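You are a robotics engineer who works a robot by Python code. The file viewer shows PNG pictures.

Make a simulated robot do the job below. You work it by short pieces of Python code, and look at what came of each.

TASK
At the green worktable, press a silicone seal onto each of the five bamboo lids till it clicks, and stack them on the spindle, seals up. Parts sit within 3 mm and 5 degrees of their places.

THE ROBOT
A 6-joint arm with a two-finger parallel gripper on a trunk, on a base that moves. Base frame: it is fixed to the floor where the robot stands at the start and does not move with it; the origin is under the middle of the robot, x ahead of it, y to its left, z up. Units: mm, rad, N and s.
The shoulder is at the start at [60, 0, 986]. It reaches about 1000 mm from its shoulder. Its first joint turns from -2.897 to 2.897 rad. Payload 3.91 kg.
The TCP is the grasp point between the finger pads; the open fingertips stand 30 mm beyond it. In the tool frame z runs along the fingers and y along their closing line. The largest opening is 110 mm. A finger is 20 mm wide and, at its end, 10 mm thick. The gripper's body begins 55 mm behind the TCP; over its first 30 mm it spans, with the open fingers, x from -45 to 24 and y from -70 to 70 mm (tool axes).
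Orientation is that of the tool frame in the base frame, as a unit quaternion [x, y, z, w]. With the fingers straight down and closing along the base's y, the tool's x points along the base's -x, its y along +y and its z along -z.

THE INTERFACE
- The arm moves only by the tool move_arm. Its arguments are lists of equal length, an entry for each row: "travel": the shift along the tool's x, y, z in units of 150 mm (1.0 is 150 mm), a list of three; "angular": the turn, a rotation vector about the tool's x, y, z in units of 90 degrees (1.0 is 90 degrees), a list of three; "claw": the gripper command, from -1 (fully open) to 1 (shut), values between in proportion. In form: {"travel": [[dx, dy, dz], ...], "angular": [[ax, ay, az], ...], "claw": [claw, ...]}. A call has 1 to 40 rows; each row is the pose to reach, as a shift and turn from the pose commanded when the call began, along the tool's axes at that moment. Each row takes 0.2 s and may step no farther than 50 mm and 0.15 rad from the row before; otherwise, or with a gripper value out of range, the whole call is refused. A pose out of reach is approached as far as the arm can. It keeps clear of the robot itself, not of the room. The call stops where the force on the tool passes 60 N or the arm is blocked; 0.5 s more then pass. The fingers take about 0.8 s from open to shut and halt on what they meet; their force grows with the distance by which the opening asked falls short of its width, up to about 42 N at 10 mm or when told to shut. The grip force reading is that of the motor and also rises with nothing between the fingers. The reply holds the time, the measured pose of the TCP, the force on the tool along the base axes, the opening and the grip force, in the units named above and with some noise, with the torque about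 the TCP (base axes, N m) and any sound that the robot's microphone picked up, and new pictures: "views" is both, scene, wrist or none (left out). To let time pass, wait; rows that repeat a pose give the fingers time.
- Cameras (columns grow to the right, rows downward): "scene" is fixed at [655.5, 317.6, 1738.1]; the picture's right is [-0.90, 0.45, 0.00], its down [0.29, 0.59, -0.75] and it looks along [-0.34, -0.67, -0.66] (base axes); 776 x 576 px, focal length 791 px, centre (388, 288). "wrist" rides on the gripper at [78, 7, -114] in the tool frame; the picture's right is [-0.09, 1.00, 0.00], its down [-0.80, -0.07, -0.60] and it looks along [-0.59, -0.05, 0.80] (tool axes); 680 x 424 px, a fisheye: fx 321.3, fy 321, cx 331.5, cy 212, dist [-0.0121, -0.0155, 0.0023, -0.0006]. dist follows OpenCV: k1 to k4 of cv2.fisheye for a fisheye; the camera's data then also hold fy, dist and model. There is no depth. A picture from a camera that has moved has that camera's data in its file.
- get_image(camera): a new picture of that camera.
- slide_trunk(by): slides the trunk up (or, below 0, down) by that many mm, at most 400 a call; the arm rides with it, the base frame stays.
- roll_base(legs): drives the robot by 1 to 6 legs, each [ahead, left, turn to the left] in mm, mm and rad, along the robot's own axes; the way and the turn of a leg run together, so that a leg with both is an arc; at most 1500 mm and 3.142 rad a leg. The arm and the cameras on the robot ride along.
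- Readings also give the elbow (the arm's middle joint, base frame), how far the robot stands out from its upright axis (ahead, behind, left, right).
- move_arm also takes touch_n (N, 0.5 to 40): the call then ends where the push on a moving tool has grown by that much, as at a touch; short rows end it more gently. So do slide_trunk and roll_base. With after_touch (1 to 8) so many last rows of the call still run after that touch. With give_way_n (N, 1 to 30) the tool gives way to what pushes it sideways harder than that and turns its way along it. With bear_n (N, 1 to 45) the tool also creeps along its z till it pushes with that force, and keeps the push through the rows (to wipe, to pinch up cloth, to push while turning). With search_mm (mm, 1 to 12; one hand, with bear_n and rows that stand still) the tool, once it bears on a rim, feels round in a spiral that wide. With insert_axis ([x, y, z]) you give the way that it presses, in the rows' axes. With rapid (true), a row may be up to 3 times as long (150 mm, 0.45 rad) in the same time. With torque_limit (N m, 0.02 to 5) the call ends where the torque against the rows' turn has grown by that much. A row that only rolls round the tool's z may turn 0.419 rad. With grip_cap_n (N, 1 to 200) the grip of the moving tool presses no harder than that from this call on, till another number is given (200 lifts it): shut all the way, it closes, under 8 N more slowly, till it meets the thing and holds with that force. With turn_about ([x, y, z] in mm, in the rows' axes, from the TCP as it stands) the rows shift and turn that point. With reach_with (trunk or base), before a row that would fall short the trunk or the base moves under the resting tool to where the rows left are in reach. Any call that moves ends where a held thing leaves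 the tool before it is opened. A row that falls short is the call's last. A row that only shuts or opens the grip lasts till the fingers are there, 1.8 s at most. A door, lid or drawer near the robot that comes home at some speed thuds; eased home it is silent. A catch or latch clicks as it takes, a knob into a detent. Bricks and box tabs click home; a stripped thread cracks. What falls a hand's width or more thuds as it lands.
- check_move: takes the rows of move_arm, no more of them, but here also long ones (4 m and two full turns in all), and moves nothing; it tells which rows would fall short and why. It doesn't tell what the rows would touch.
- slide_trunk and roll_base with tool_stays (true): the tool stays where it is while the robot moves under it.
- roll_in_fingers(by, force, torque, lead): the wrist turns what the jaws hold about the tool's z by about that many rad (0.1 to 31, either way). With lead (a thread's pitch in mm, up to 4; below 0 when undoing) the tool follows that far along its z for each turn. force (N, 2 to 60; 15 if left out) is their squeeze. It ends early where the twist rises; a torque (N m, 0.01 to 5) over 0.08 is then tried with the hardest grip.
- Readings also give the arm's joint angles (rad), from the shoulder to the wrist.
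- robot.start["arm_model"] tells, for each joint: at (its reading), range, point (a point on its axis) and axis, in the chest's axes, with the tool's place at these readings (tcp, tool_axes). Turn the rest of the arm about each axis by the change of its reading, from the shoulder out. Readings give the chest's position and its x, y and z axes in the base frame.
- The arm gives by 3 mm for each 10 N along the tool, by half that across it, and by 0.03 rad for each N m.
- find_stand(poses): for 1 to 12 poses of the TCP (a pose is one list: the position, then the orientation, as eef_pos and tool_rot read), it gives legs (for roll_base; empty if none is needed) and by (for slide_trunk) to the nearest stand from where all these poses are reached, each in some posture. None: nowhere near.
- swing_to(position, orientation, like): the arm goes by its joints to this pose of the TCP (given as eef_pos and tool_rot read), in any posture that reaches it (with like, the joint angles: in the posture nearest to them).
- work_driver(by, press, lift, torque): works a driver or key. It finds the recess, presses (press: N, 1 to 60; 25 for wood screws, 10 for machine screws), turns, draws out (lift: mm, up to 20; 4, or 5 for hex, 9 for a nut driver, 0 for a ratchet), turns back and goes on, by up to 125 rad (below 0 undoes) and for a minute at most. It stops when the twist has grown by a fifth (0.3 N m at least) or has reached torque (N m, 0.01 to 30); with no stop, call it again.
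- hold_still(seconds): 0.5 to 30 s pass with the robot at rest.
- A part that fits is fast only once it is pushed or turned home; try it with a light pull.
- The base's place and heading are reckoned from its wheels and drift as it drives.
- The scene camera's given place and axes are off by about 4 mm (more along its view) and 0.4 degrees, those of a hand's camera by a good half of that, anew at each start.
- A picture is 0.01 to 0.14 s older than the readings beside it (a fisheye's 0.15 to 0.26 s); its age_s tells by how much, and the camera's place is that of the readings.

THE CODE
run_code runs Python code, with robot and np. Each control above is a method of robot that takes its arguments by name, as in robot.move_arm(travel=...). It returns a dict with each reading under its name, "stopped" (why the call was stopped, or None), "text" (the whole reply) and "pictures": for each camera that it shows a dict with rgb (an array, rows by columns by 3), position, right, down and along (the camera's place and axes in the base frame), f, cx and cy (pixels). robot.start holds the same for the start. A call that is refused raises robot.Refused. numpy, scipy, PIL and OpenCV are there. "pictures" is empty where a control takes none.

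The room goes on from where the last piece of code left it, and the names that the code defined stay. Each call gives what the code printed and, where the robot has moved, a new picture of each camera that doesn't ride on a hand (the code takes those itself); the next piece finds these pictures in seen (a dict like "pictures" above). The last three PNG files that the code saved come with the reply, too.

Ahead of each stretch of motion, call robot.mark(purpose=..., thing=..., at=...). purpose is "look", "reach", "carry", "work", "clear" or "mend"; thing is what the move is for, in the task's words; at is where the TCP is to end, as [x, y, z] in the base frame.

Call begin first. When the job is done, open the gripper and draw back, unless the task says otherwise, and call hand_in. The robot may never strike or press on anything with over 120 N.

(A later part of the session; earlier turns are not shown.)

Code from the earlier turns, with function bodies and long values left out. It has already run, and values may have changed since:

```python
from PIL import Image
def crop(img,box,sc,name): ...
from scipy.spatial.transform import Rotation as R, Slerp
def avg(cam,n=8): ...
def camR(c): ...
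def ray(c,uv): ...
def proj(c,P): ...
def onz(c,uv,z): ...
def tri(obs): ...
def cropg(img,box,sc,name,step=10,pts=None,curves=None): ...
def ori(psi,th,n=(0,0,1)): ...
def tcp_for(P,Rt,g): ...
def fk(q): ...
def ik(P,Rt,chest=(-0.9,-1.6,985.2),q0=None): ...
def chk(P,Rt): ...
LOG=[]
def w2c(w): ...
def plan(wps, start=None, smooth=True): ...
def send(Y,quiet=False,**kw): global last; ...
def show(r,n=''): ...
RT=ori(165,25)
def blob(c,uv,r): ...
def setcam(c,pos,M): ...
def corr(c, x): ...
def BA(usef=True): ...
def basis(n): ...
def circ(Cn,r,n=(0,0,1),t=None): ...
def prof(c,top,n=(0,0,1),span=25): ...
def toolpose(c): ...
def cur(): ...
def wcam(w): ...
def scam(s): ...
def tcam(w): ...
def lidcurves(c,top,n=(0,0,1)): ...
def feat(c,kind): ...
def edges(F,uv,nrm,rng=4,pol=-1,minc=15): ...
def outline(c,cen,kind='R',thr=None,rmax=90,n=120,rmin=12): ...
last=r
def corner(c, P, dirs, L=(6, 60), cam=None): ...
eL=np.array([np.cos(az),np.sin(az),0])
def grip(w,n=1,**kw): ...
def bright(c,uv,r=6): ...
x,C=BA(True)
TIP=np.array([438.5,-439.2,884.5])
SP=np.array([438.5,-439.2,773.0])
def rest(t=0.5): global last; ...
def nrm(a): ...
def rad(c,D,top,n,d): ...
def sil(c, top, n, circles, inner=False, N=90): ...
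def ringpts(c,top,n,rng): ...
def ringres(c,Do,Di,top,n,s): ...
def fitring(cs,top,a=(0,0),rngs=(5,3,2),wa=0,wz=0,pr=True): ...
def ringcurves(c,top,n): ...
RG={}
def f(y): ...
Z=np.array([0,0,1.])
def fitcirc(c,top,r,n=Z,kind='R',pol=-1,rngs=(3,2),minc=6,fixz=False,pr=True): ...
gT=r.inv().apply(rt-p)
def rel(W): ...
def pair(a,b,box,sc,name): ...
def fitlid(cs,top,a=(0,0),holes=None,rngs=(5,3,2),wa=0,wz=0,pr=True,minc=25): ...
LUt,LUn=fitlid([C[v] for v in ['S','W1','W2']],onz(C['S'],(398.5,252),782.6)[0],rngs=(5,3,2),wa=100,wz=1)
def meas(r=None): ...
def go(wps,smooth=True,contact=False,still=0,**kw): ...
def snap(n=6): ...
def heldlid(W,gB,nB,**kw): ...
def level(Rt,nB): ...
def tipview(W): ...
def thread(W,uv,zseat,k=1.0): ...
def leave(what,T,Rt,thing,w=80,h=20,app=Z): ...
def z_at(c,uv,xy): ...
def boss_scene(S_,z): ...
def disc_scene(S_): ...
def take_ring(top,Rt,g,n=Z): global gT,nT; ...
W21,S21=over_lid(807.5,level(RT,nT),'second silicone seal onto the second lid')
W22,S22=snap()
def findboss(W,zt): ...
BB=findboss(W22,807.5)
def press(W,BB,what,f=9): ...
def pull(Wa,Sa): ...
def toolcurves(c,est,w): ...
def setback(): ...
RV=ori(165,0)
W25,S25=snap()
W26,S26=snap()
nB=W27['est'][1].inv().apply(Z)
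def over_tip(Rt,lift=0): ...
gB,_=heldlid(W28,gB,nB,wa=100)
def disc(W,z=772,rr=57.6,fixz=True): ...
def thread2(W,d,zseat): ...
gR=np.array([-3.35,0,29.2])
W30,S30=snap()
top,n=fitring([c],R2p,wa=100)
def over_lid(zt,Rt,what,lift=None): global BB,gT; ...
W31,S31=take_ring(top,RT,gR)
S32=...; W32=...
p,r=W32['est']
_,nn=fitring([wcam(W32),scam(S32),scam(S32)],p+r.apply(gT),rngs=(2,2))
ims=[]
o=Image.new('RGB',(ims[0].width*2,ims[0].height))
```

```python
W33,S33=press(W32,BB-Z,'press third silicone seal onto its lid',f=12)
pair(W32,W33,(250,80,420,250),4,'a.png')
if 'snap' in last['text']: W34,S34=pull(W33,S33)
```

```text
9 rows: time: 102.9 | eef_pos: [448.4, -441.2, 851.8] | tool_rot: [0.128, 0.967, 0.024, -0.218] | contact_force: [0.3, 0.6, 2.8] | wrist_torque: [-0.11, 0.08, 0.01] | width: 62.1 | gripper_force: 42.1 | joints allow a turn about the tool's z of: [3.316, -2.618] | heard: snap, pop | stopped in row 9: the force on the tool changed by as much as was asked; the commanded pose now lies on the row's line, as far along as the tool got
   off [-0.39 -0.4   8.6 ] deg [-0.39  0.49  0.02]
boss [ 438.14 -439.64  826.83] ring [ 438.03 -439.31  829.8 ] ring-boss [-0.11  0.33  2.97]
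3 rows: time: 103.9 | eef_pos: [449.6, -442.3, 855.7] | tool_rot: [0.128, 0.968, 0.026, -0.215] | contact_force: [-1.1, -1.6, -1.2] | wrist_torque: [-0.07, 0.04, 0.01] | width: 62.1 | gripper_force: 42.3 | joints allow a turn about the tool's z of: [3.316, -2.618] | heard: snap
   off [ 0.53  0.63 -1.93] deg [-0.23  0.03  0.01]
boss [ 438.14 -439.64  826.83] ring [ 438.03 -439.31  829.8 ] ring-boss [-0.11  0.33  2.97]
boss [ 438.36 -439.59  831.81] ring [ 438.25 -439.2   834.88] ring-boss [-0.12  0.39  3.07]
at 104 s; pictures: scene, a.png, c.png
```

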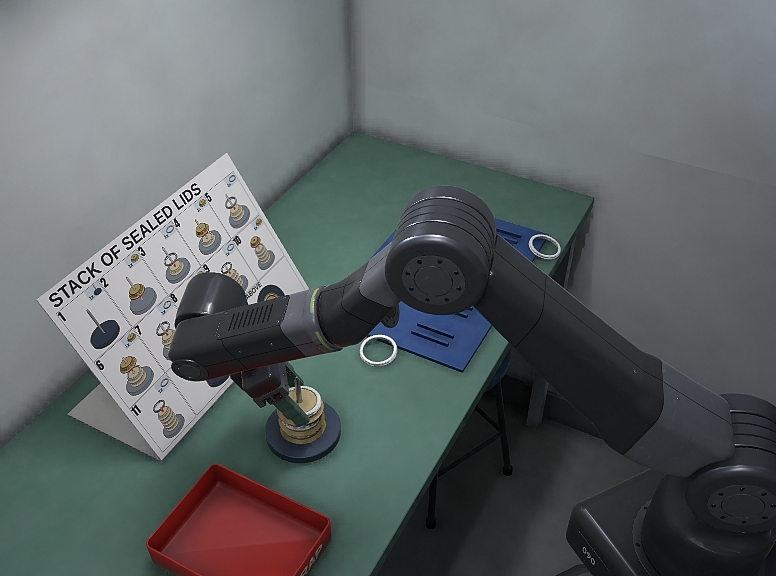

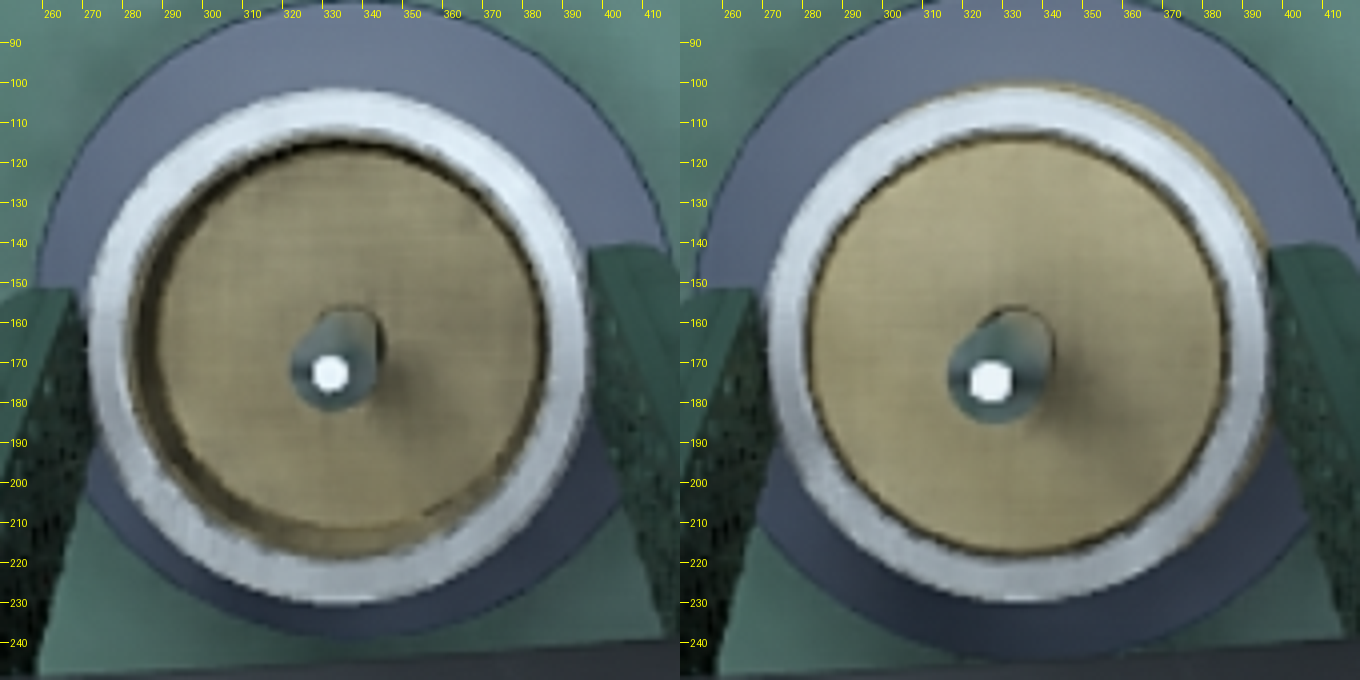

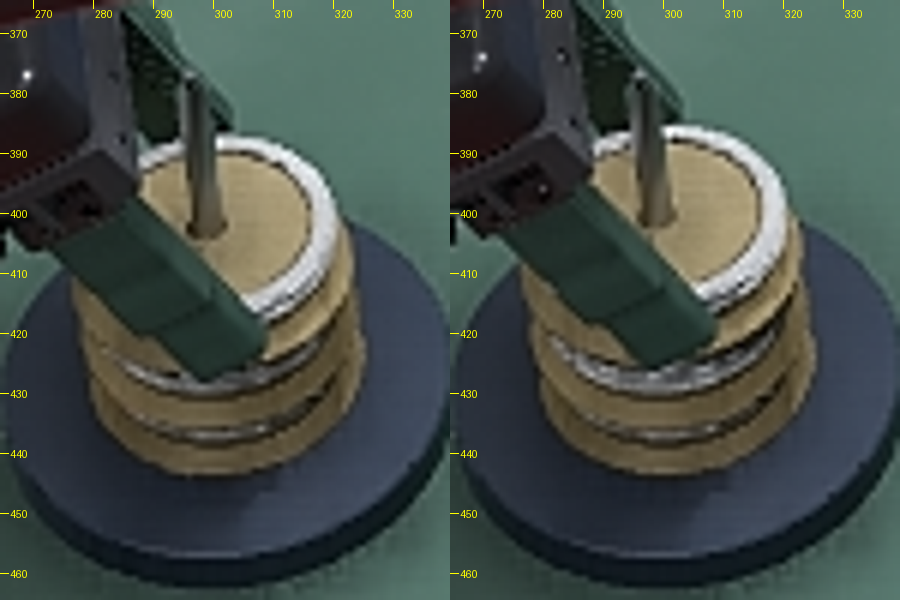

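```python
print(LOG[-2]['text']); print({k:v for k,v in LOG[-2].items() if k not in('text','pictures')})
p,r=cur(); go([(p-4.5*Z,r,None,2.5)],smooth=False,contact=True)
grip(84)
W35,S35=snap(); rel(W35)
pair(S34,S35,(265,365,340,465),8,'a.png'); pair(W34,W35,(250,80,420,250),4,'b.png')
```

```text
time: 102.9
eef_pos: [448.4, -441.2, 851.8]
tool_rot: [0.128, 0.967, 0.024, -0.218]
contact_force: [0.3, 0.6, 2.8]
wrist_torque: [-0.11, 0.08, 0.01]
width: 62.1
gripper_force: 42.1
joint angles: [0.675, 1.072, 0.0, 0.967, -0.182, 1.51, -0.363]
elbow: [336.9, -219.6, 1233.0]
joints allow a turn about the tool's z of: [3.316, -2.618]
trunk travel left (down, up): [-401.0, 139.0]
robot x, y, heading: [1.3, 2.4, -0.003]
stands out: [628.0, 280.0, 280.0, 516.0]
chest position: [1.4, -1.9, 985.1]
chest axes: [[1.0, -0.0001, -0.0011], [0.0001, 1.0, 0.0014], [0.0011, -0.0014, 1.0]]
heard: snap, pop
stopped in row 9: the force on the tool changed by as much as was asked; the commanded pose now lies on the row's line, as far along as the tool got
{'stopped': "stopped in row 9: the force on the tool changed by as much as was asked; the commanded pose now lies on the row's line, as far along as the tool got", 'time': 102.9, 'eef_pos': [448.4, -441.2, 851.8], 'tool_rot': [0.128, 0.967, 0.024, -0.218], 'contact_force': [0.3, 0.6, 2.8], 'wrist_torque': [-0.11, 0.08, 0.01], 'width': 62.1, 'gripper_force': 42.1, 'joint angles': [0.675, 1.072, 0.0, 0.967, -0.182, 1.51, -0.363], 'elbow': [336.9, -219.6, 1233.0], "joints allow a turn about the tool's z of": [3.316, -2.618], 'trunk travel left (down, up)': [-401.0, 139.0], 'robot x, y, heading': [1.3, 2.4, -0.003], 'stands out': [628.0, 280.0, 280.0, 516.0], 'chest position': [1.4, -1.9, 985.1], 'chest axes': [[1.0, -0.0001, -0.0011], [0.0001, 1.0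, 0.0014], [0.0011, -0.0014, 1.0]], 'heard': 'snap, pop', 'stopped in row 9': "the force on the tool changed by as much as was asked; the commanded pose now lies on the row's line, as far along as the tool got"}
2 rows: time: 104.6 | eef_pos: [448.9, -441.7, 852.6] | tool_rot: [0.128, 0.968, 0.026, -0.215] | contact_force: [-0.3, -2.5, 0.2] | wrist_torque: [-0.14, 0.01, 0.05] | width: 62.1 | gripper_force: 42.3 | joints allow a turn about the tool's z of: [3.316, -2.618]
   off [ 0.04 -0.09 -0.11] deg [-0.26  0.01  0.02]
1 rows: time: 105.3 | eef_pos: [449.5, -441.5, 852.1] | tool_rot: [0.127, 0.968, 0.025, -0.215] | contact_force: [0.2, -0.1, -0.1] | mean force: [-0.39, -0.89, 0.38] | wrist_torque: [-0.01, 0.0, 0.01] | width: 83.7 | gripper_force: 0.1 | joints allow a turn about the tool's z of: [3.316, -2.618]
boss [ 437.9  -439.77  827.14] ring [ 437.78 -439.6   829.86] ring-boss [-0.12  0.17  2.71]
at 105 s; pictures: scene, a.png, b.png
```

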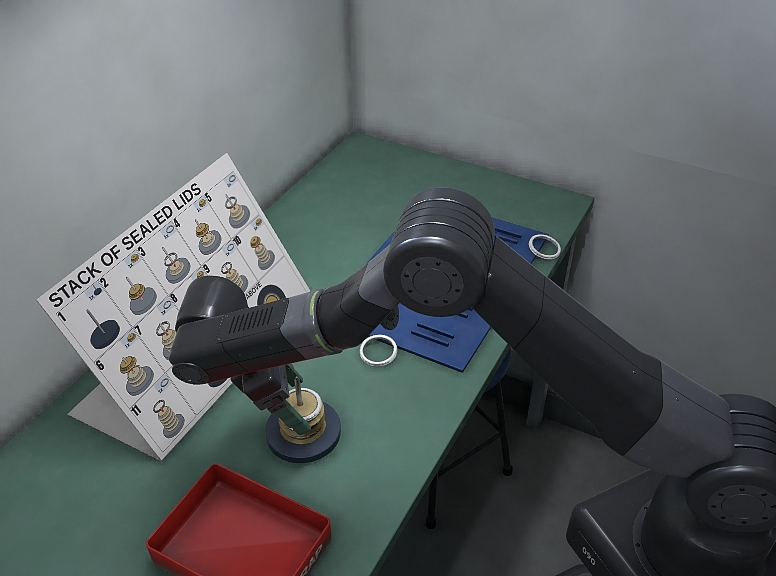

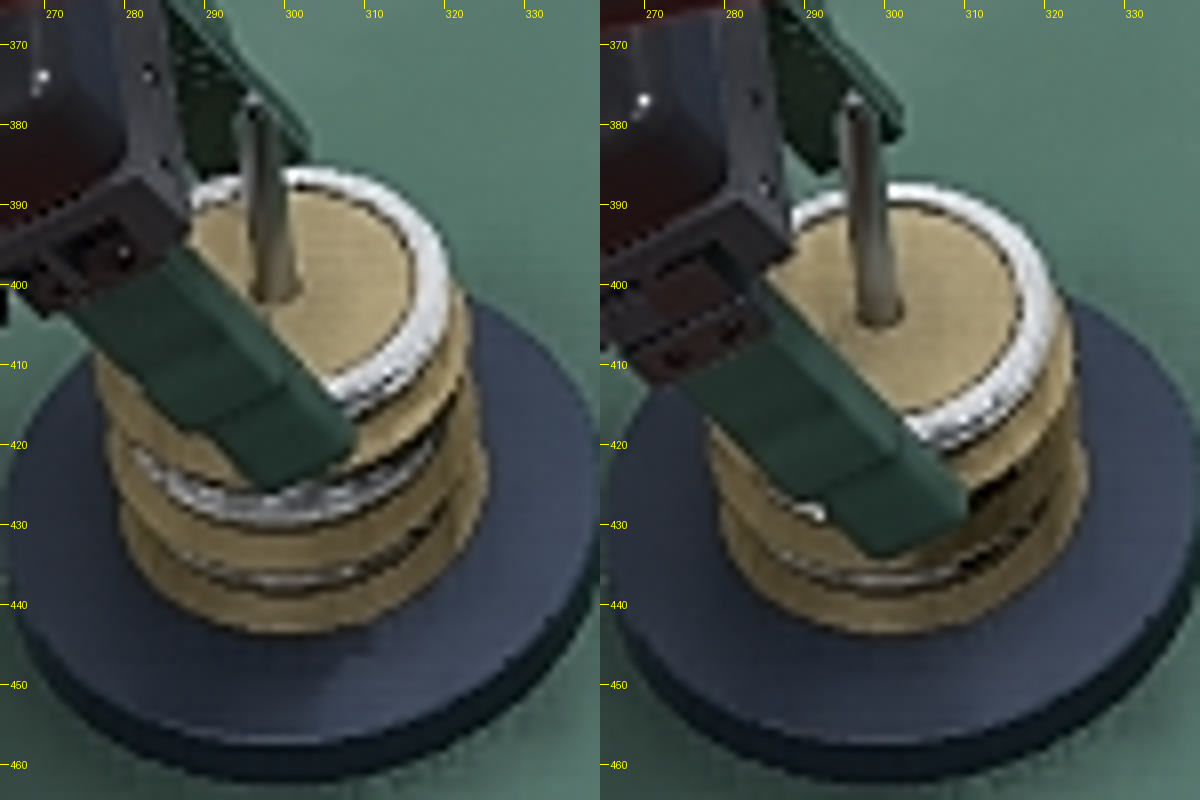

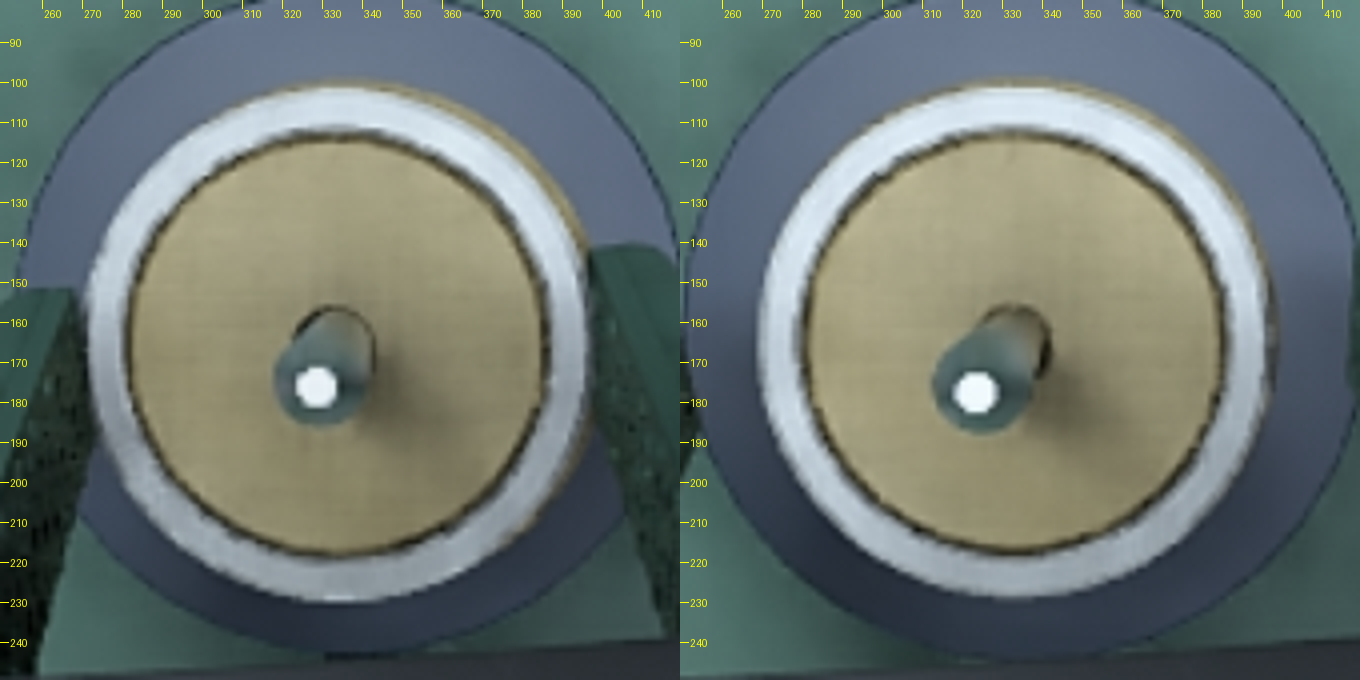

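```python
def leave(what,T,Rt,thing,w=80,h=20,app=Z,opened=False):
    p,r=cur(); up=max(TIP[2]+22-min((p+r.apply([s,0,30]))[2] for s in(-10,10)),30)
    if not opened:
        robot.mark(purpose='clear',thing=what,at=(p+up*Z).tolist()); grip(84)
    robot.mark(purpose='reach',thing=thing,at=T.tolist())
    r1=Slerp([0,1],R.concatenate([r,Rt]))(.2)
    go([(p+up*Z,r,None,28),(p+(T-p)*[.22,.22,0]+up*Z,r1,w,40),(T+(h+38)*app,Rt,w,45),(T+h*app,Rt,w,24)],still=2)
L4,_=fitlid([wcam(W25),wcam(W26)],LUt,wa=100); L4[2]=782.6
gF=np.array([0,0,33.5])
T=tcp_for(L4-18*Z,RV,gF); print(ik(T+60*Z,RV))
leave('third sealed lid',T,RV,'fourth bamboo lid',w=88,h=22,opened=True)
W36,S36=snap(); c=wcam(W36)
t,n=fitlid([c],L4,(0,0),[blob(W36,proj(c,L4)[0],13)],wa=100,minc=8)
cropg(W36['rgb'],(100,0,480,250),3,'a.png',curves=lidcurves(c,t,n))
pair(S25,S36,(265,370,340,465),8,'b.png')
```

```text
lid [ 117.67 -741.58  782.44] tilt 0.0 az 81 med 0.33 144
(array([ 1.41,  1.25,  0.47,  0.  ,  1.42, -1.14]), np.float64(3.8190916609274384e-14))
20 rows: time: 110.0 | eef_pos: [117.6, -741.5, 818.6] | tool_rot: [0.129, 0.992, -0.002, 0.002] | contact_force: [-0.8, 0.7, 0.2] | mean force: [-0.16, -0.06, -0.12] | wrist_torque: [-0.03, 0.02, 0.02] | width: 87.1 | gripper_force: 0.0 | joints allow a turn about the tool's z of: [4.014, -1.745]
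   off [-0.27  0.22 -1.69] deg [-0.22 -0.19  0.14]
lid [ 119.69 -742.18  782.62] tilt 0.0 az 170 med 0.15 90
at 110 s; pictures: scene, a.png, b.png
```

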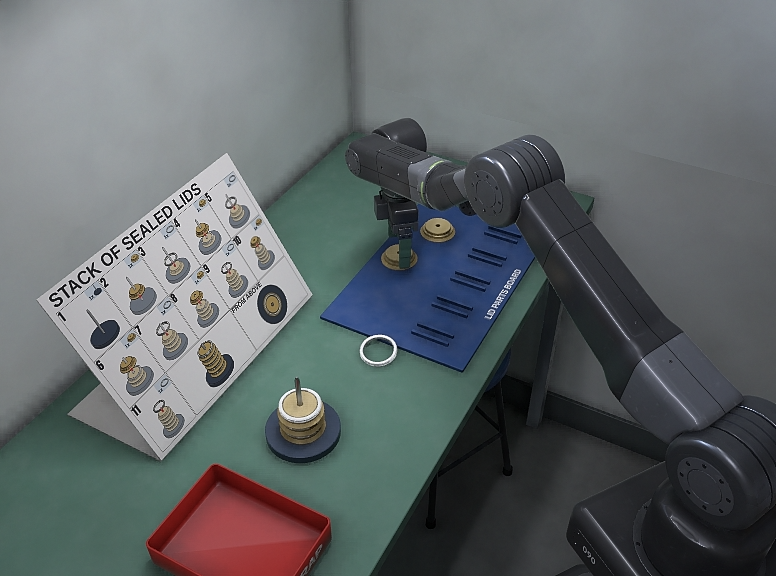

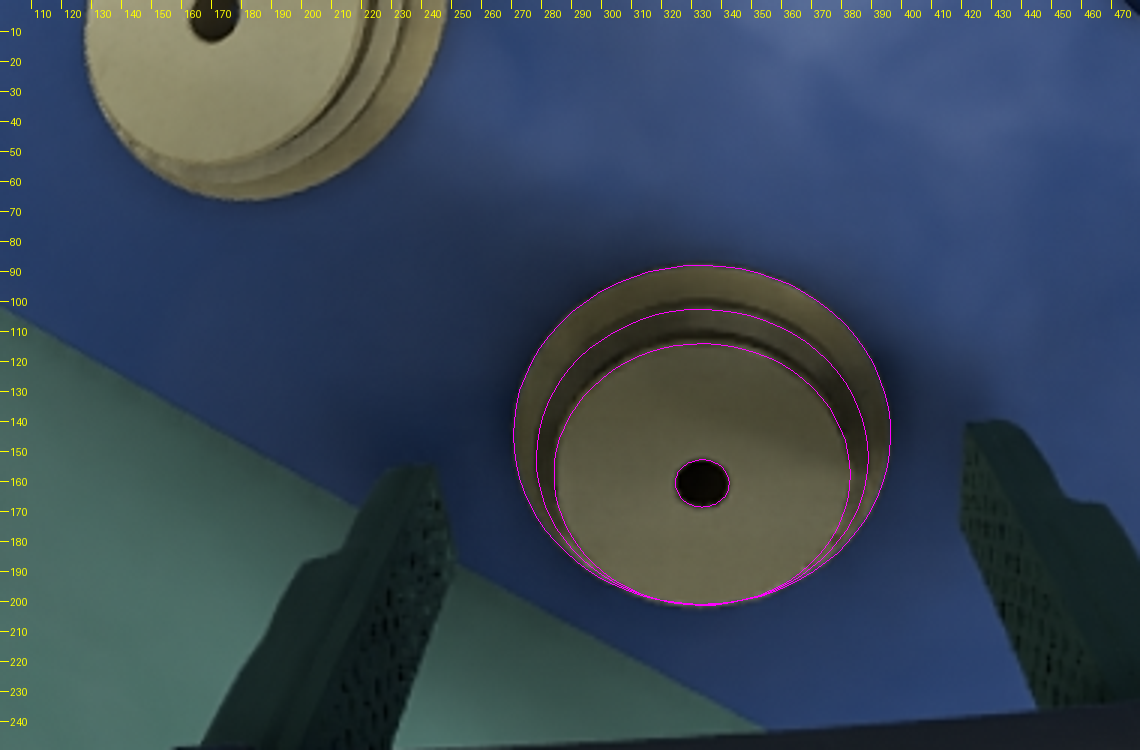

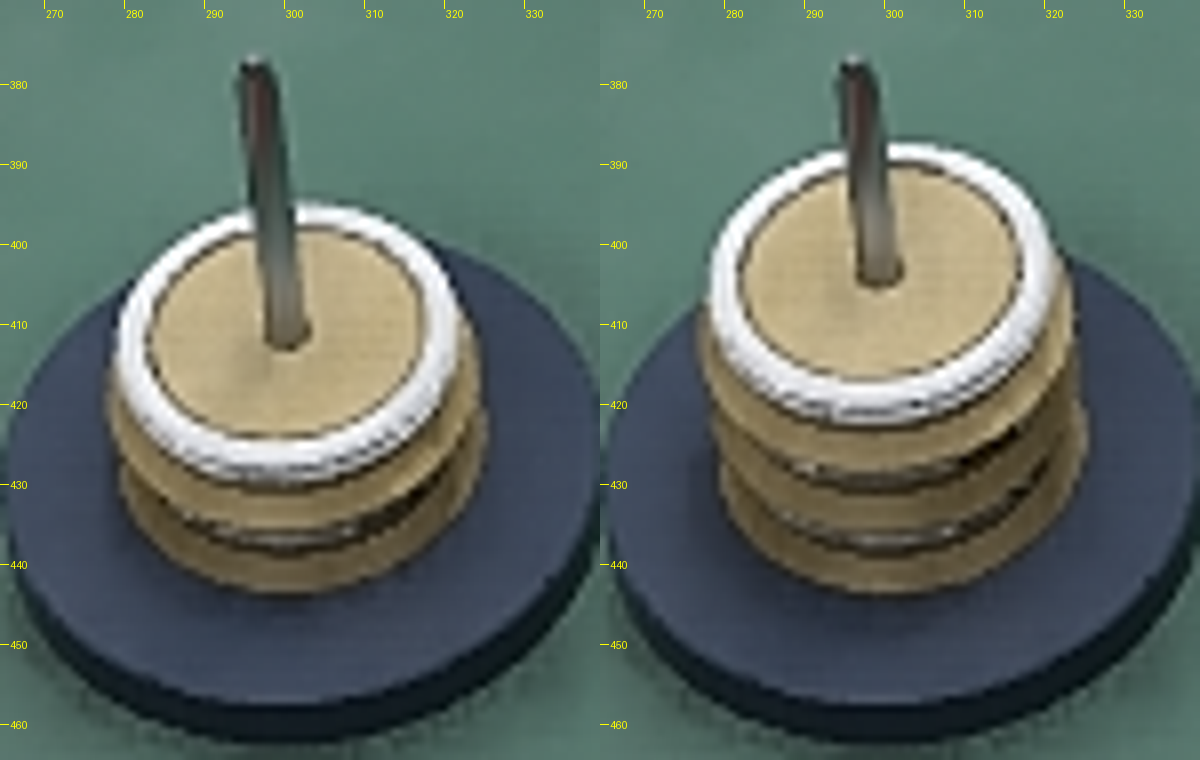

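```python
def take_flat(t,Rt):
    global gB,nB
    T=tcp_for(t-18*Z,Rt,gF)
    go([(T+4*Z,Rt,80,5),(T-4*Z,Rt,80,2)],touch_n=2.5,smooth=False,contact=True)
    p,r=meas(); print('tips',p+r.apply(gF))
    if abs((p+r.apply(gF))[2]-(t[2]-18))>2.2: return None
    grip(0,grip_cap_n=30)
    W,S=snap(); c=wcam(W); p,r=W['est']; nB=r.inv().apply(Z)
    g0=r.inv().apply(t-17*Z-p); g0[1]=0
    heldlid(W,g0,nB); gB,_=heldlid(W,g0,nB,wa=100)
    cropg(W['rgb'],(200,50,470,250),3,'c.png',curves=lidcurves(c,p+r.apply(gB+17*nB),r.apply(nB)))
    return W,S
def align_view(zs):
    global gB
    W,S=snap(); heldlid(W,gB,nB); gB,_=heldlid(W,gB,nB,wa=100)
    D=disc(W,772.4); c=wcam(W); p,r=W['est']; B=p+r.apply(gB); print('lid bottom',B,'shift',D-B)
    cropg(W['rgb'],(200,0,470,250),3,'a.png',curves=[proj(c,circ(D,57.6)),proj(c,circ([D[0],D[1],zs],31.6)),proj(c,circ([D[0],D[1],zs],25.7))])
    cs=scam(S); cropg(S['rgb'],(250,320,350,470),6,'b.png',curves=[proj(cs,circ([TIP[0],TIP[1],B[2]+3],35))])
    return W,S,D-B
o=take_flat(np.array([119.0,-742,782.6]),RV)
if o and 66<last['width']<70:
    robot.mark(purpose='carry',thing='fourth bamboo lid onto the spindle',at=tcp_for(SP+54*Z,RV,gB).tolist())
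    over_tip(RV,28*Z)
    W38,S38,d=align_view(825.5)
```

```text
8 rows: time: 112.1 | eef_pos: [119.4, -741.7, 798.3] | tool_rot: [0.129, 0.992, -0.001, 0.002] | contact_force: [-0.3, -0.5, 0.0] | wrist_torque: [-0.02, -0.01, -0.03] | width: 81.2 | gripper_force: 0.1 | joints allow a turn about the tool's z of: [4.014, -1.745] | stopped in row 8: the force on the tool changed by as much as was asked; the commanded pose now lies on the row's line, as far along as the tool got
   off [ 0.57 -0.15  4.18] deg [-0.06 -0.17  0.07]
tips [ 119.67 -742.18  764.78]
1 rows: time: 113.6 | eef_pos: [119.2, -741.8, 798.7] | tool_rot: [0.129, 0.992, -0.001, 0.001] | contact_force: [1.0, 0.0, 2.7] | mean force: [0.09, 0.18, 1.25] | wrist_torque: [0.06, -0.02, -0.02] | width: 68.4 | gripper_force: 24.9 | joints allow a turn about the tool's z of: [4.014, -1.745]
lid [ 118.11 -741.99  782.35] tilt 1.5 az 166 med 0.26 79
held [ 1.05 -0.16 32.93] [ 0.02 -0.   -1.  ] hole [332.88 173.96]
lid [ 118.23 -742.02  782.78] tilt 0.0 az 164 med 0.26 79
held [ 1.38 -0.17 32.5 ] [-0. -0. -1.] hole [332.88 173.96]
18 rows: time: 118.2 | eef_pos: [441.2, -439.2, 922.6] | tool_rot: [0.13, 0.992, -0.002, 0.0] | contact_force: [0.2, 0.0, -0.4] | wrist_torque: [-0.02, -0.03, -0.01] | width: 68.4 | gripper_force: 24.8 | joints allow a turn about the tool's z of: [3.491, -2.443]
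   off [ 0.94 -0.41 -2.15] deg [-0.21  0.09  0.07]
 rows: time: 118.7 | eef_pos: [441.1, -439.2, 922.7] | tool_rot: [0.13, 0.992, -0.002, 0.0] | contact_force: [-1.1, -0.1, 1.1] | mean force: [0.08, 0.26, -0.23] | wrist_torque: [0.01, -0.02, 0.01] | width: 68.4 | gripper_force: 24.4
lid [ 439.58 -439.76  907.08] tilt 1.4 az -36 med 0.25 44
held [ 1.36 -0.04 33.2 ] [-0.02 -0.01 -1.  ] hole [332.85 174.69]
lid [ 439.52 -439.71  907.07] tilt 0.2 az 34 med 0.40 41
held [ 1.09 -0.19 33.21] [-0. -0. -1.] hole [332.85 174.69]
circle [ 438.96 -439.17  772.4 ] n 76 med 0.20
lid bottom [ 439.47 -439.74  890.07] shift [  -0.51    0.57 -117.67]
at 119 s; pictures: scene, c.png, a.png, b.png
```

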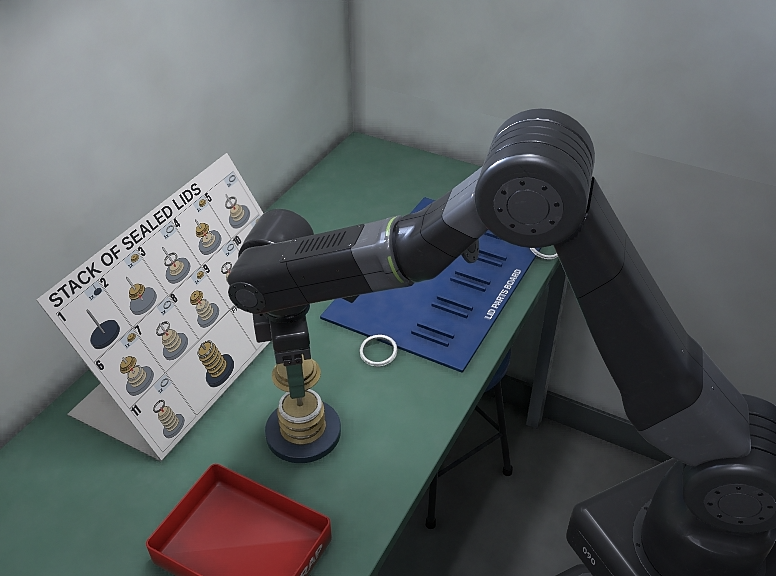

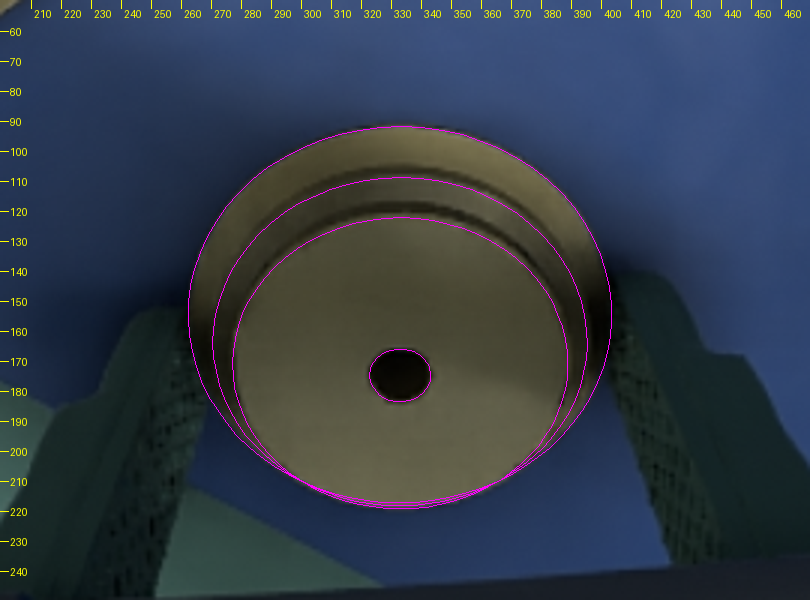

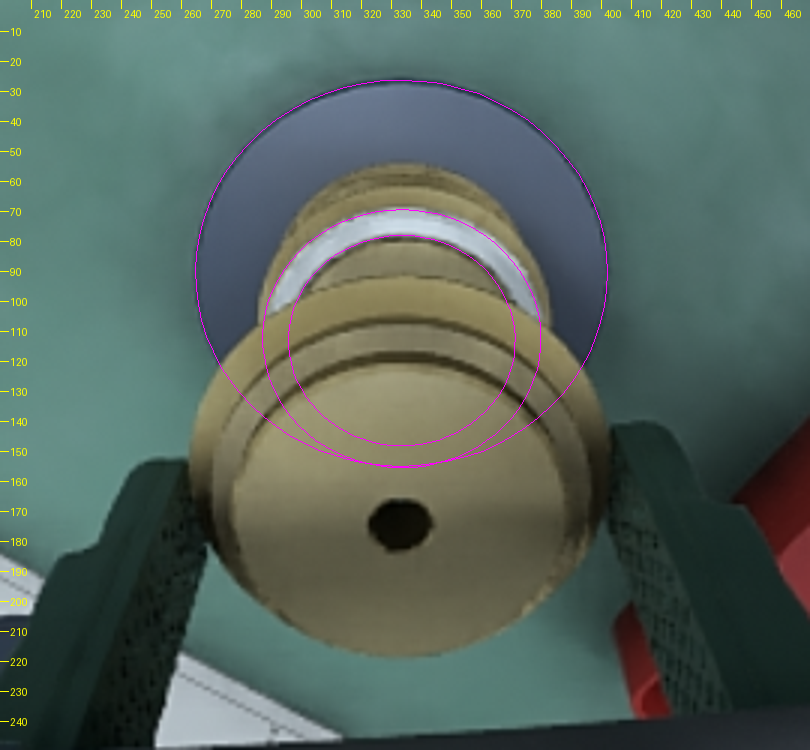

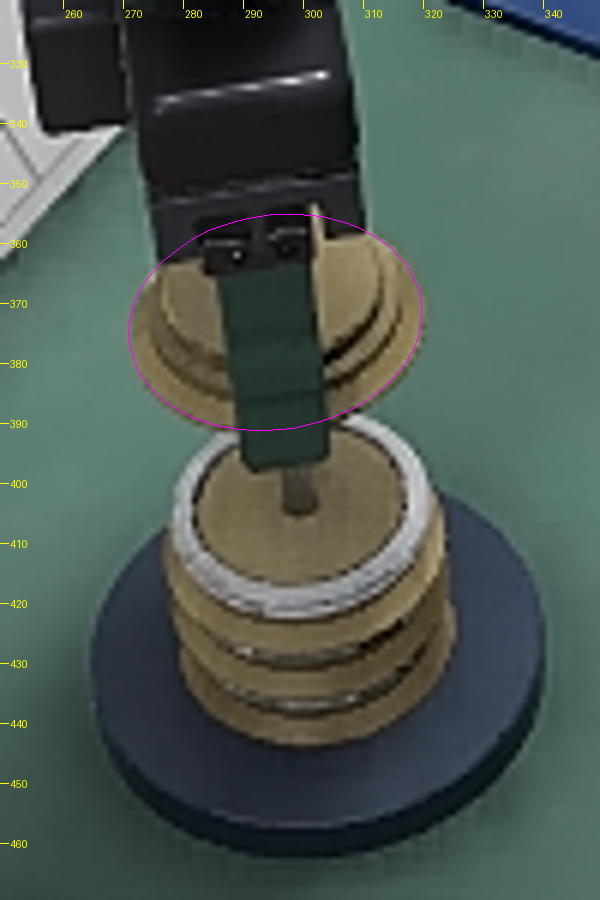

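```python
thread2(W38,(-.1,.55),827)
W39,S39=snap()
cropg(W39['rgb'],(200,30,470,260),3,'a.png')
pair(S36,S39,(265,360,340,465),6,'b.png')
R5,N5=fitring([C[v] for v in ['W0','W1','W2','W4']],RG['r5'][0],(.12,.08),rngs=(2,2))
for v in ['S','W0','W2','W4']: fitring([C[v]],R5,N5[:2]/N5[2],rngs=(2,2),wz=.3)
bcn=np.array([155.4,-436.1,764.8]); print('beyond edge',(R5-bcn)@eL)
```

```text
17 rows: time: 122.8 | eef_pos: [440.2, -438.4, 861.0] | tool_rot: [0.13, 0.992, -0.001, 0.0] | contact_force: [0.3, 0.1, 1.5] | wrist_torque: [0.05, -0.04, -0.03] | width: 68.4 | gripper_force: 25.1 | joints allow a turn about the tool's z of: [3.491, -2.443] | stopped in row 17: the force on the tool changed by as much as was asked; the commanded pose now lies on the row's line, as far along as the tool got
   off [-0.32  0.27  5.36] deg [-0.03  0.02  0.04]
lid bottom [ 439.08 -438.84  828.36]
ring [ 260.29 -539.96  768.02] tilt 8.1 az 34 med 0.23 431
ring [ 260.79 -539.01  768.04] tilt 9.1 az 39 med 0.14 184
ring [ 260.18 -540.21  768.04] tilt 8.2 az 31 med 0.14 130
ring [ 260.27 -539.84  767.97] tilt 8.1 az 36 med 0.20 111
ring [ 260.88 -539.87  768.01] tilt 11.0 az 20 med 0.24 104
beyond edge 26.858357137264
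at 123 s; pictures: scene, a.png, b.png
```

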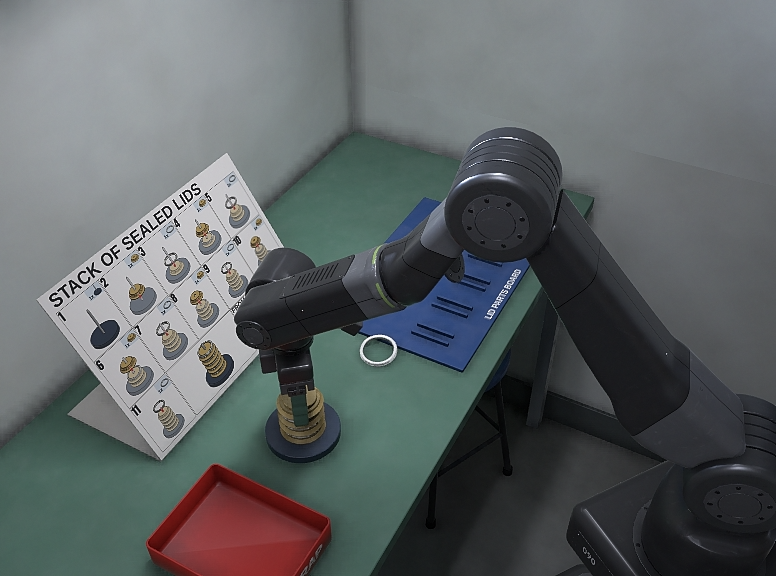

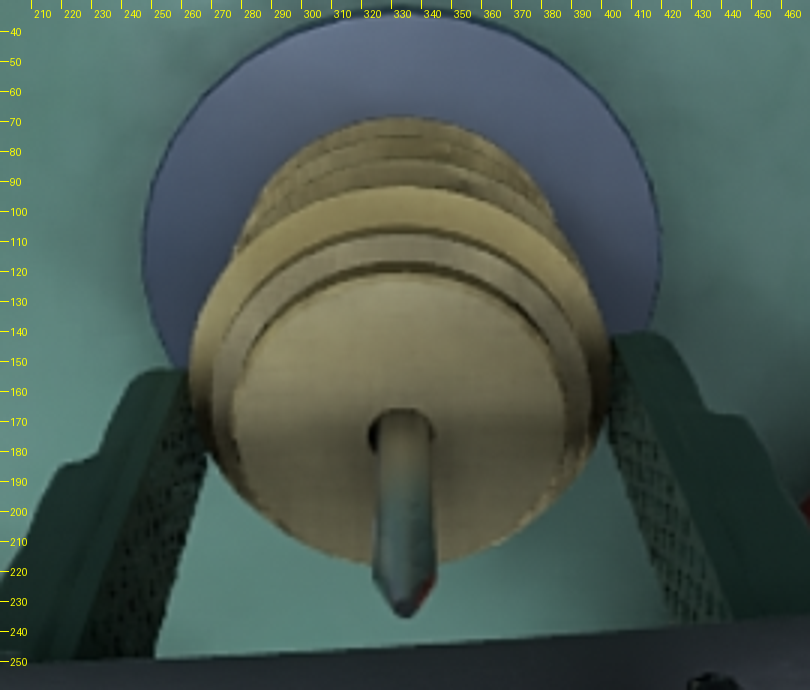

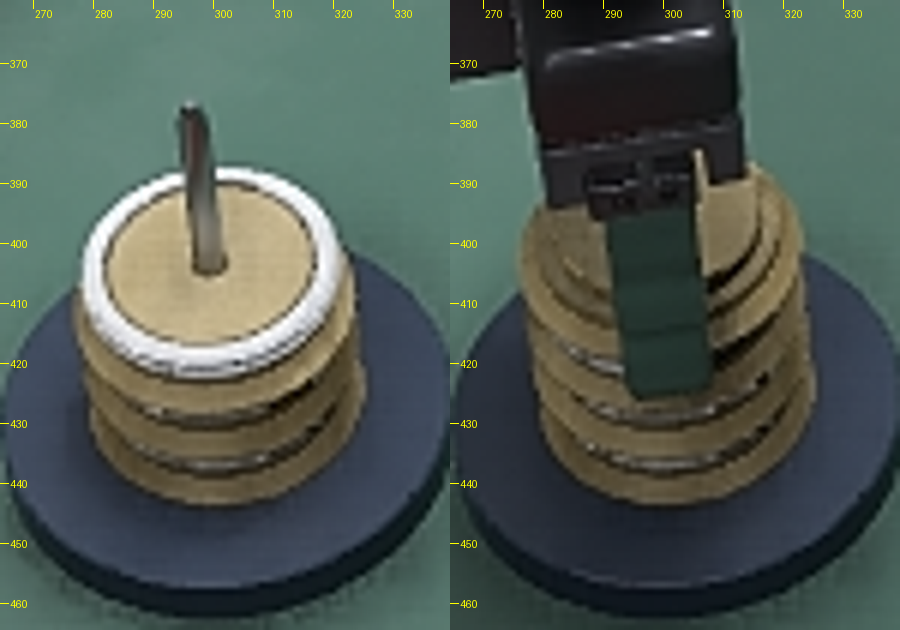

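```python
N5=np.array([np.sin(np.radians(8.1))*np.cos(np.radians(35)),np.sin(np.radians(8.1))*np.sin(np.radians(35)),np.cos(np.radians(8.1))])
RR5=ori(215,0,N5); gV=np.array([0,0,29.3])
T=tcp_for(R5-3.3*N5,RR5,gV)
p,r=cur(); up=TIP[2]+22-(p[2]-30)
robot.mark(purpose='clear',thing='fourth bamboo lid',at=(p+up*Z).tolist()); grip(84)
robot.mark(purpose='reach',thing='fourth silicone seal',at=T.tolist())
r1=Slerp([0,1],R.concatenate([r,RR5]))(.45)
go([(p+up*Z,r,None,28),(p+(T-p)*[.45,.45,0]+up*Z,r1,80,36),(T+45*N5,RR5,80,40),(T+20*N5,RR5,80,22)],still=2)
W40,S40=snap(); c=wcam(W40)
fitring([c],R5,N5[:2]/N5[2]); top,n=fitring([c],R5,N5[:2]/N5[2],wa=100)
cropg(W40['rgb'],(150,0,500,250),3,'a.png',curves=ringcurves(c,top,n))
pair(S36,S40,(265,360,340,465),6,'b.png'); print(boss_scene(S40,843.5),disc_scene(S40))
```

```text
1 rows: time: 123.6 | eef_pos: [439.7, -437.9, 860.9] | tool_rot: [0.13, 0.992, -0.001, 0.0] | contact_force: [-1.1, 0.3, 0.1] | mean force: [0.56, 0.4, 0.14] | wrist_torque: [0.0, 0.0, -0.01] | width: 84.5 | gripper_force: 0.0 | joints allow a turn about the tool's z of: [3.491, -2.443]
15 rows: time: 126.8 | eef_pos: [263.1, -535.7, 811.5] | tool_rot: [-0.3, 0.951, -0.022, -0.07] | contact_force: [0.6, 0.2, 0.0] | mean force: [0.26, -0.07, 0.4] | wrist_torque: [0.0, 0.01, 0.01] | width: 81.9 | gripper_force: 0.0 | joints allow a turn about the tool's z of: [4.538, -1.396]
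   off [-2.48  0.72 -1.52] deg [-0.2   0.25 -0.06]
ring [ 261.31 -538.48  769.28] tilt 8.0 az 36 med 0.22 170
ring [ 261.31 -538.48  769.32] tilt 8.1 az 35 med 0.22 170
[ 437.74 -438.98  844.16] [ 438.32 -439.15  770.9 ]
at 127 s; pictures: scene, a.png, b.png
```

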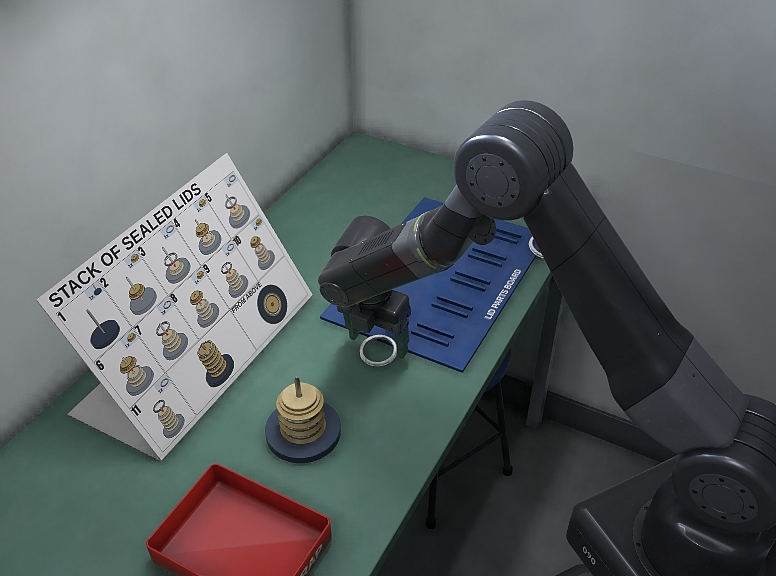

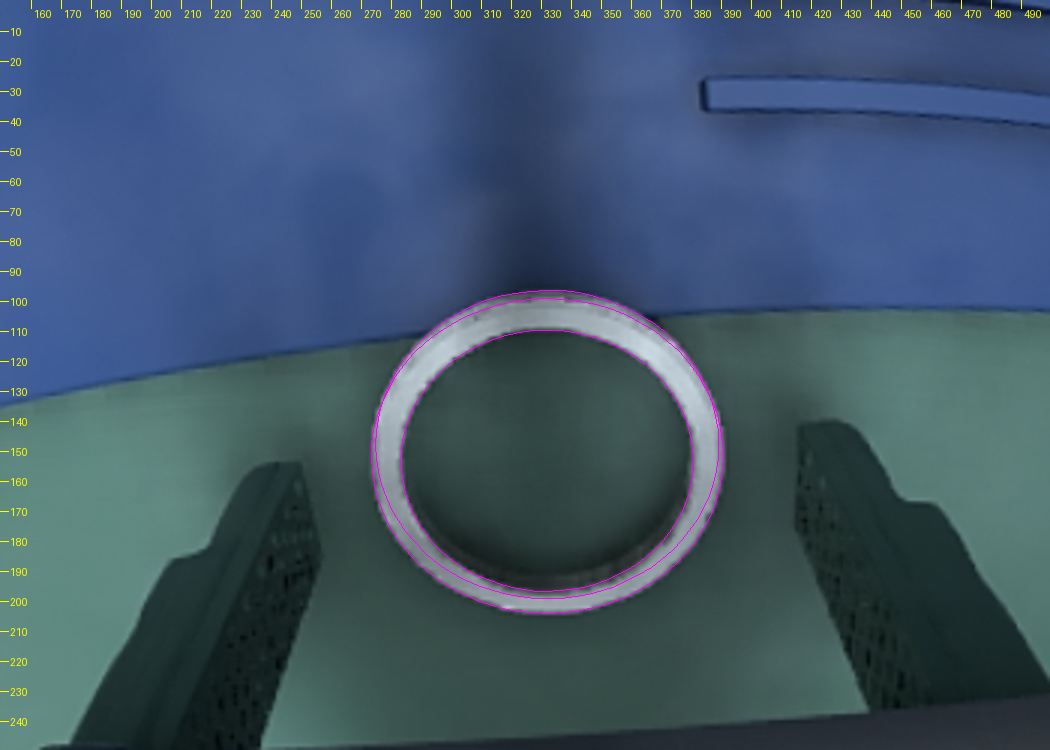

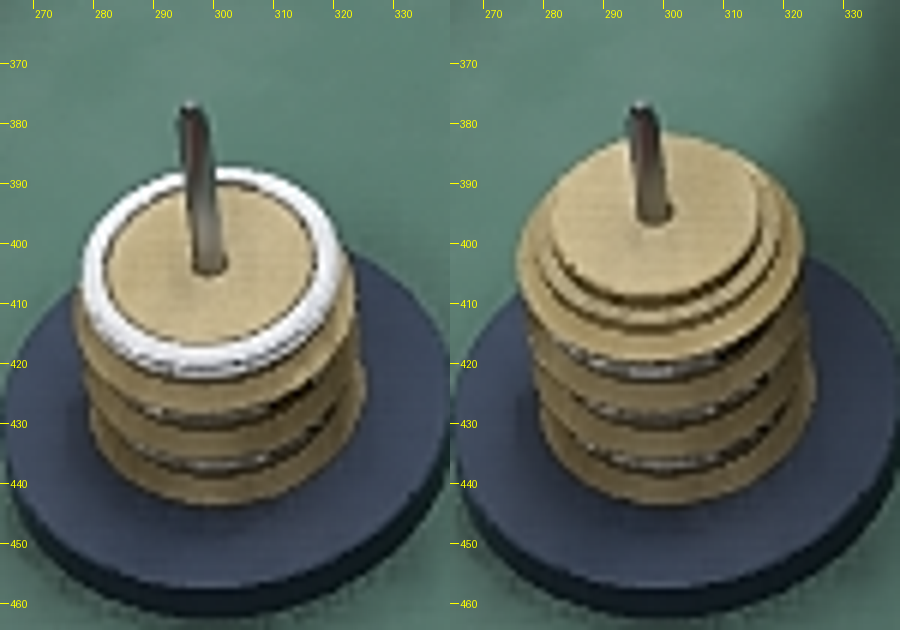

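```python
W41,S41=take_ring(top-0.4*Z,RR5,gV,N5)
cropg(S41['rgb'],(340,300,430,380),8,'b.png')
```

```text
4 rows: time: 127.9 | eef_pos: [265.5, -536.0, 794.1] | tool_rot: [-0.3, 0.951, -0.021, -0.07] | contact_force: [-0.1, -0.1, 0.3] | wrist_torque: [-0.03, -0.01, -0.03] | width: 73.1 | gripper_force: 0.0 | joints allow a turn about the tool's z of: [4.538, -1.396]
   off [ 1.47  0.81 -0.53] deg [-0.06  0.33 -0.07]
1 rows: time: 129.6 | eef_pos: [265.0, -536.1, 794.3] | tool_rot: [-0.298, 0.952, -0.021, -0.068] | contact_force: [-0.5, 0.4, 1.2] | mean force: [-0.06, 0.26, 0.68] | wrist_torque: [0.0, 0.03, 0.02] | width: 61.5 | gripper_force: 42.0 | joints allow a turn about the tool's z of: [4.538, -1.396]
ring [ 261.23 -538.63  767.89] tilt 8.1 az 35 med 0.26 161
ring [ 261.29 -538.67  767.74] tilt 7.9 az 31 med 0.25 163
mid in tool [ 0.81 -0.02 30.19] [ 0.  0. -1.]
at 130 s; pictures: scene, a.png, b.png
```

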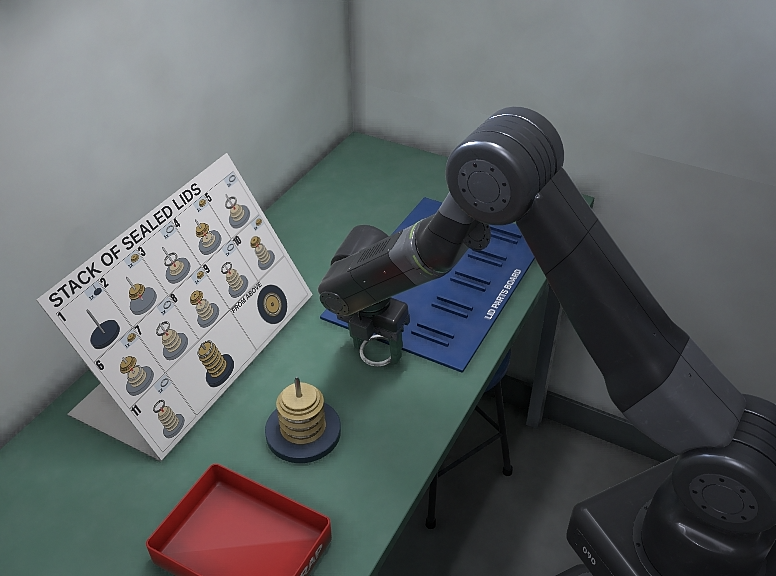

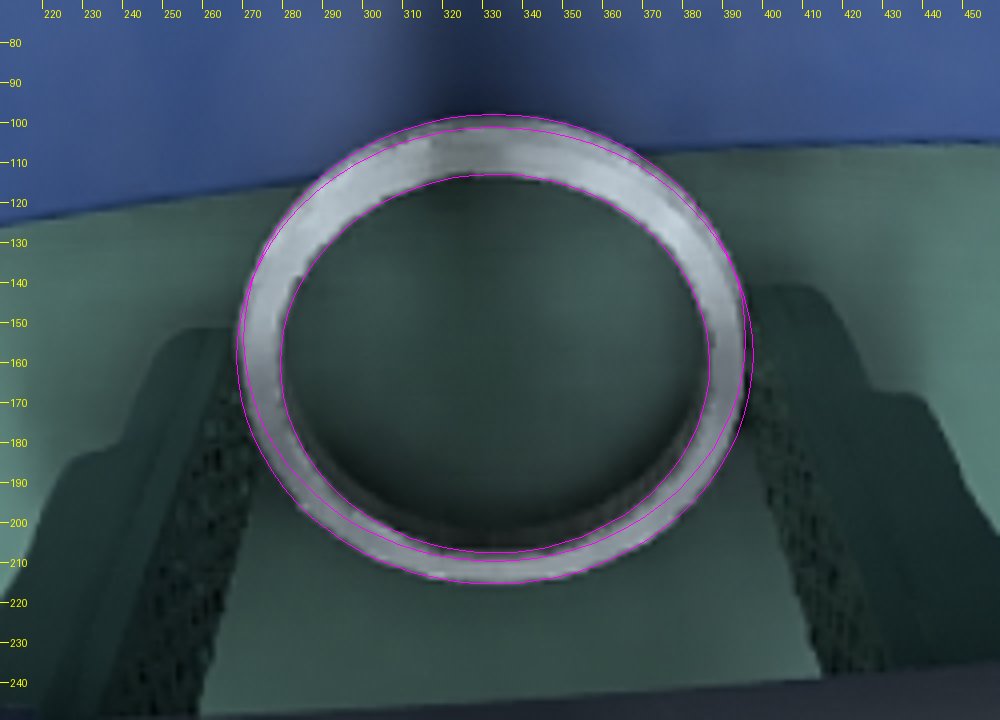

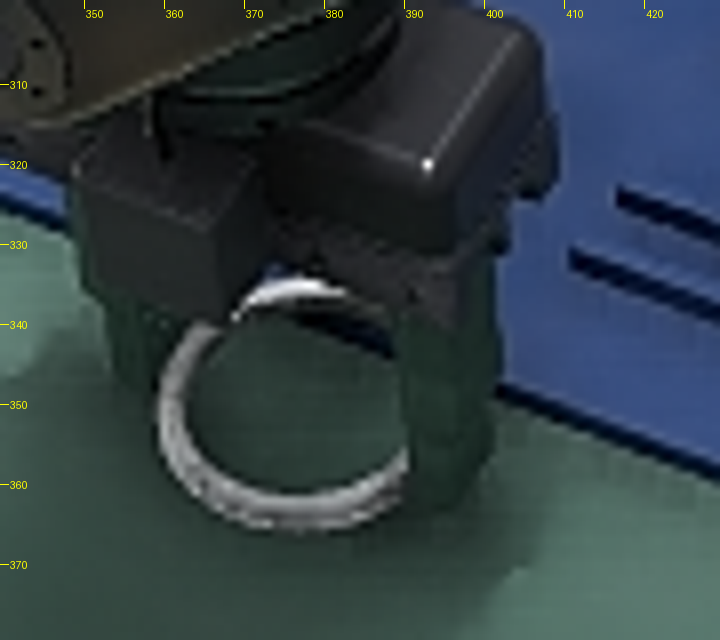

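```python
W42,S42=over_lid(844,ori(210,0),'fourth silicone seal onto the fourth lid')
p,r=W42['est']; fitring([wcam(W42)],p+r.apply(gT),rngs=(2,2))
```

```text
13 rows: time: 133.3 | eef_pos: [439.9, -438.2, 888.7] | tool_rot: [-0.26, 0.966, 0.001, 0.0] | contact_force: [-0.4, 0.3, 0.4] | wrist_torque: [-0.01, 0.01, 0.0] | width: 61.5 | gripper_force: 42.1 | joints allow a turn about the tool's z of: [4.189, -1.745]
   off [0.52 0.54 1.83] deg [0.03 0.1  0.14]
 rows: time: 133.8 | eef_pos: [439.9, -438.2, 888.6] | tool_rot: [-0.26, 0.966, 0.001, -0.001] | contact_force: [0.6, 0.8, 0.2] | mean force: [0.2, 0.08, 0.09] | wrist_torque: [0.04, -0.02, -0.02] | width: 61.5 | gripper_force: 42.1
circle [ 438.74 -438.23  772.4 ] n 81 med 0.15
circle [ 437.47 -439.25  845.99] n 53 med 0.20
ring [ 438.9  -438.82  862.55] tilt 0.1 az -36 med 0.31 134
expected ring [ 438.83 -438.76  862.47]
ring [ 439.01 -438.84  862.23] tilt 0.8 az -103 med 0.33 131
at 134 s; pictures: scene, c.png, b.png
```

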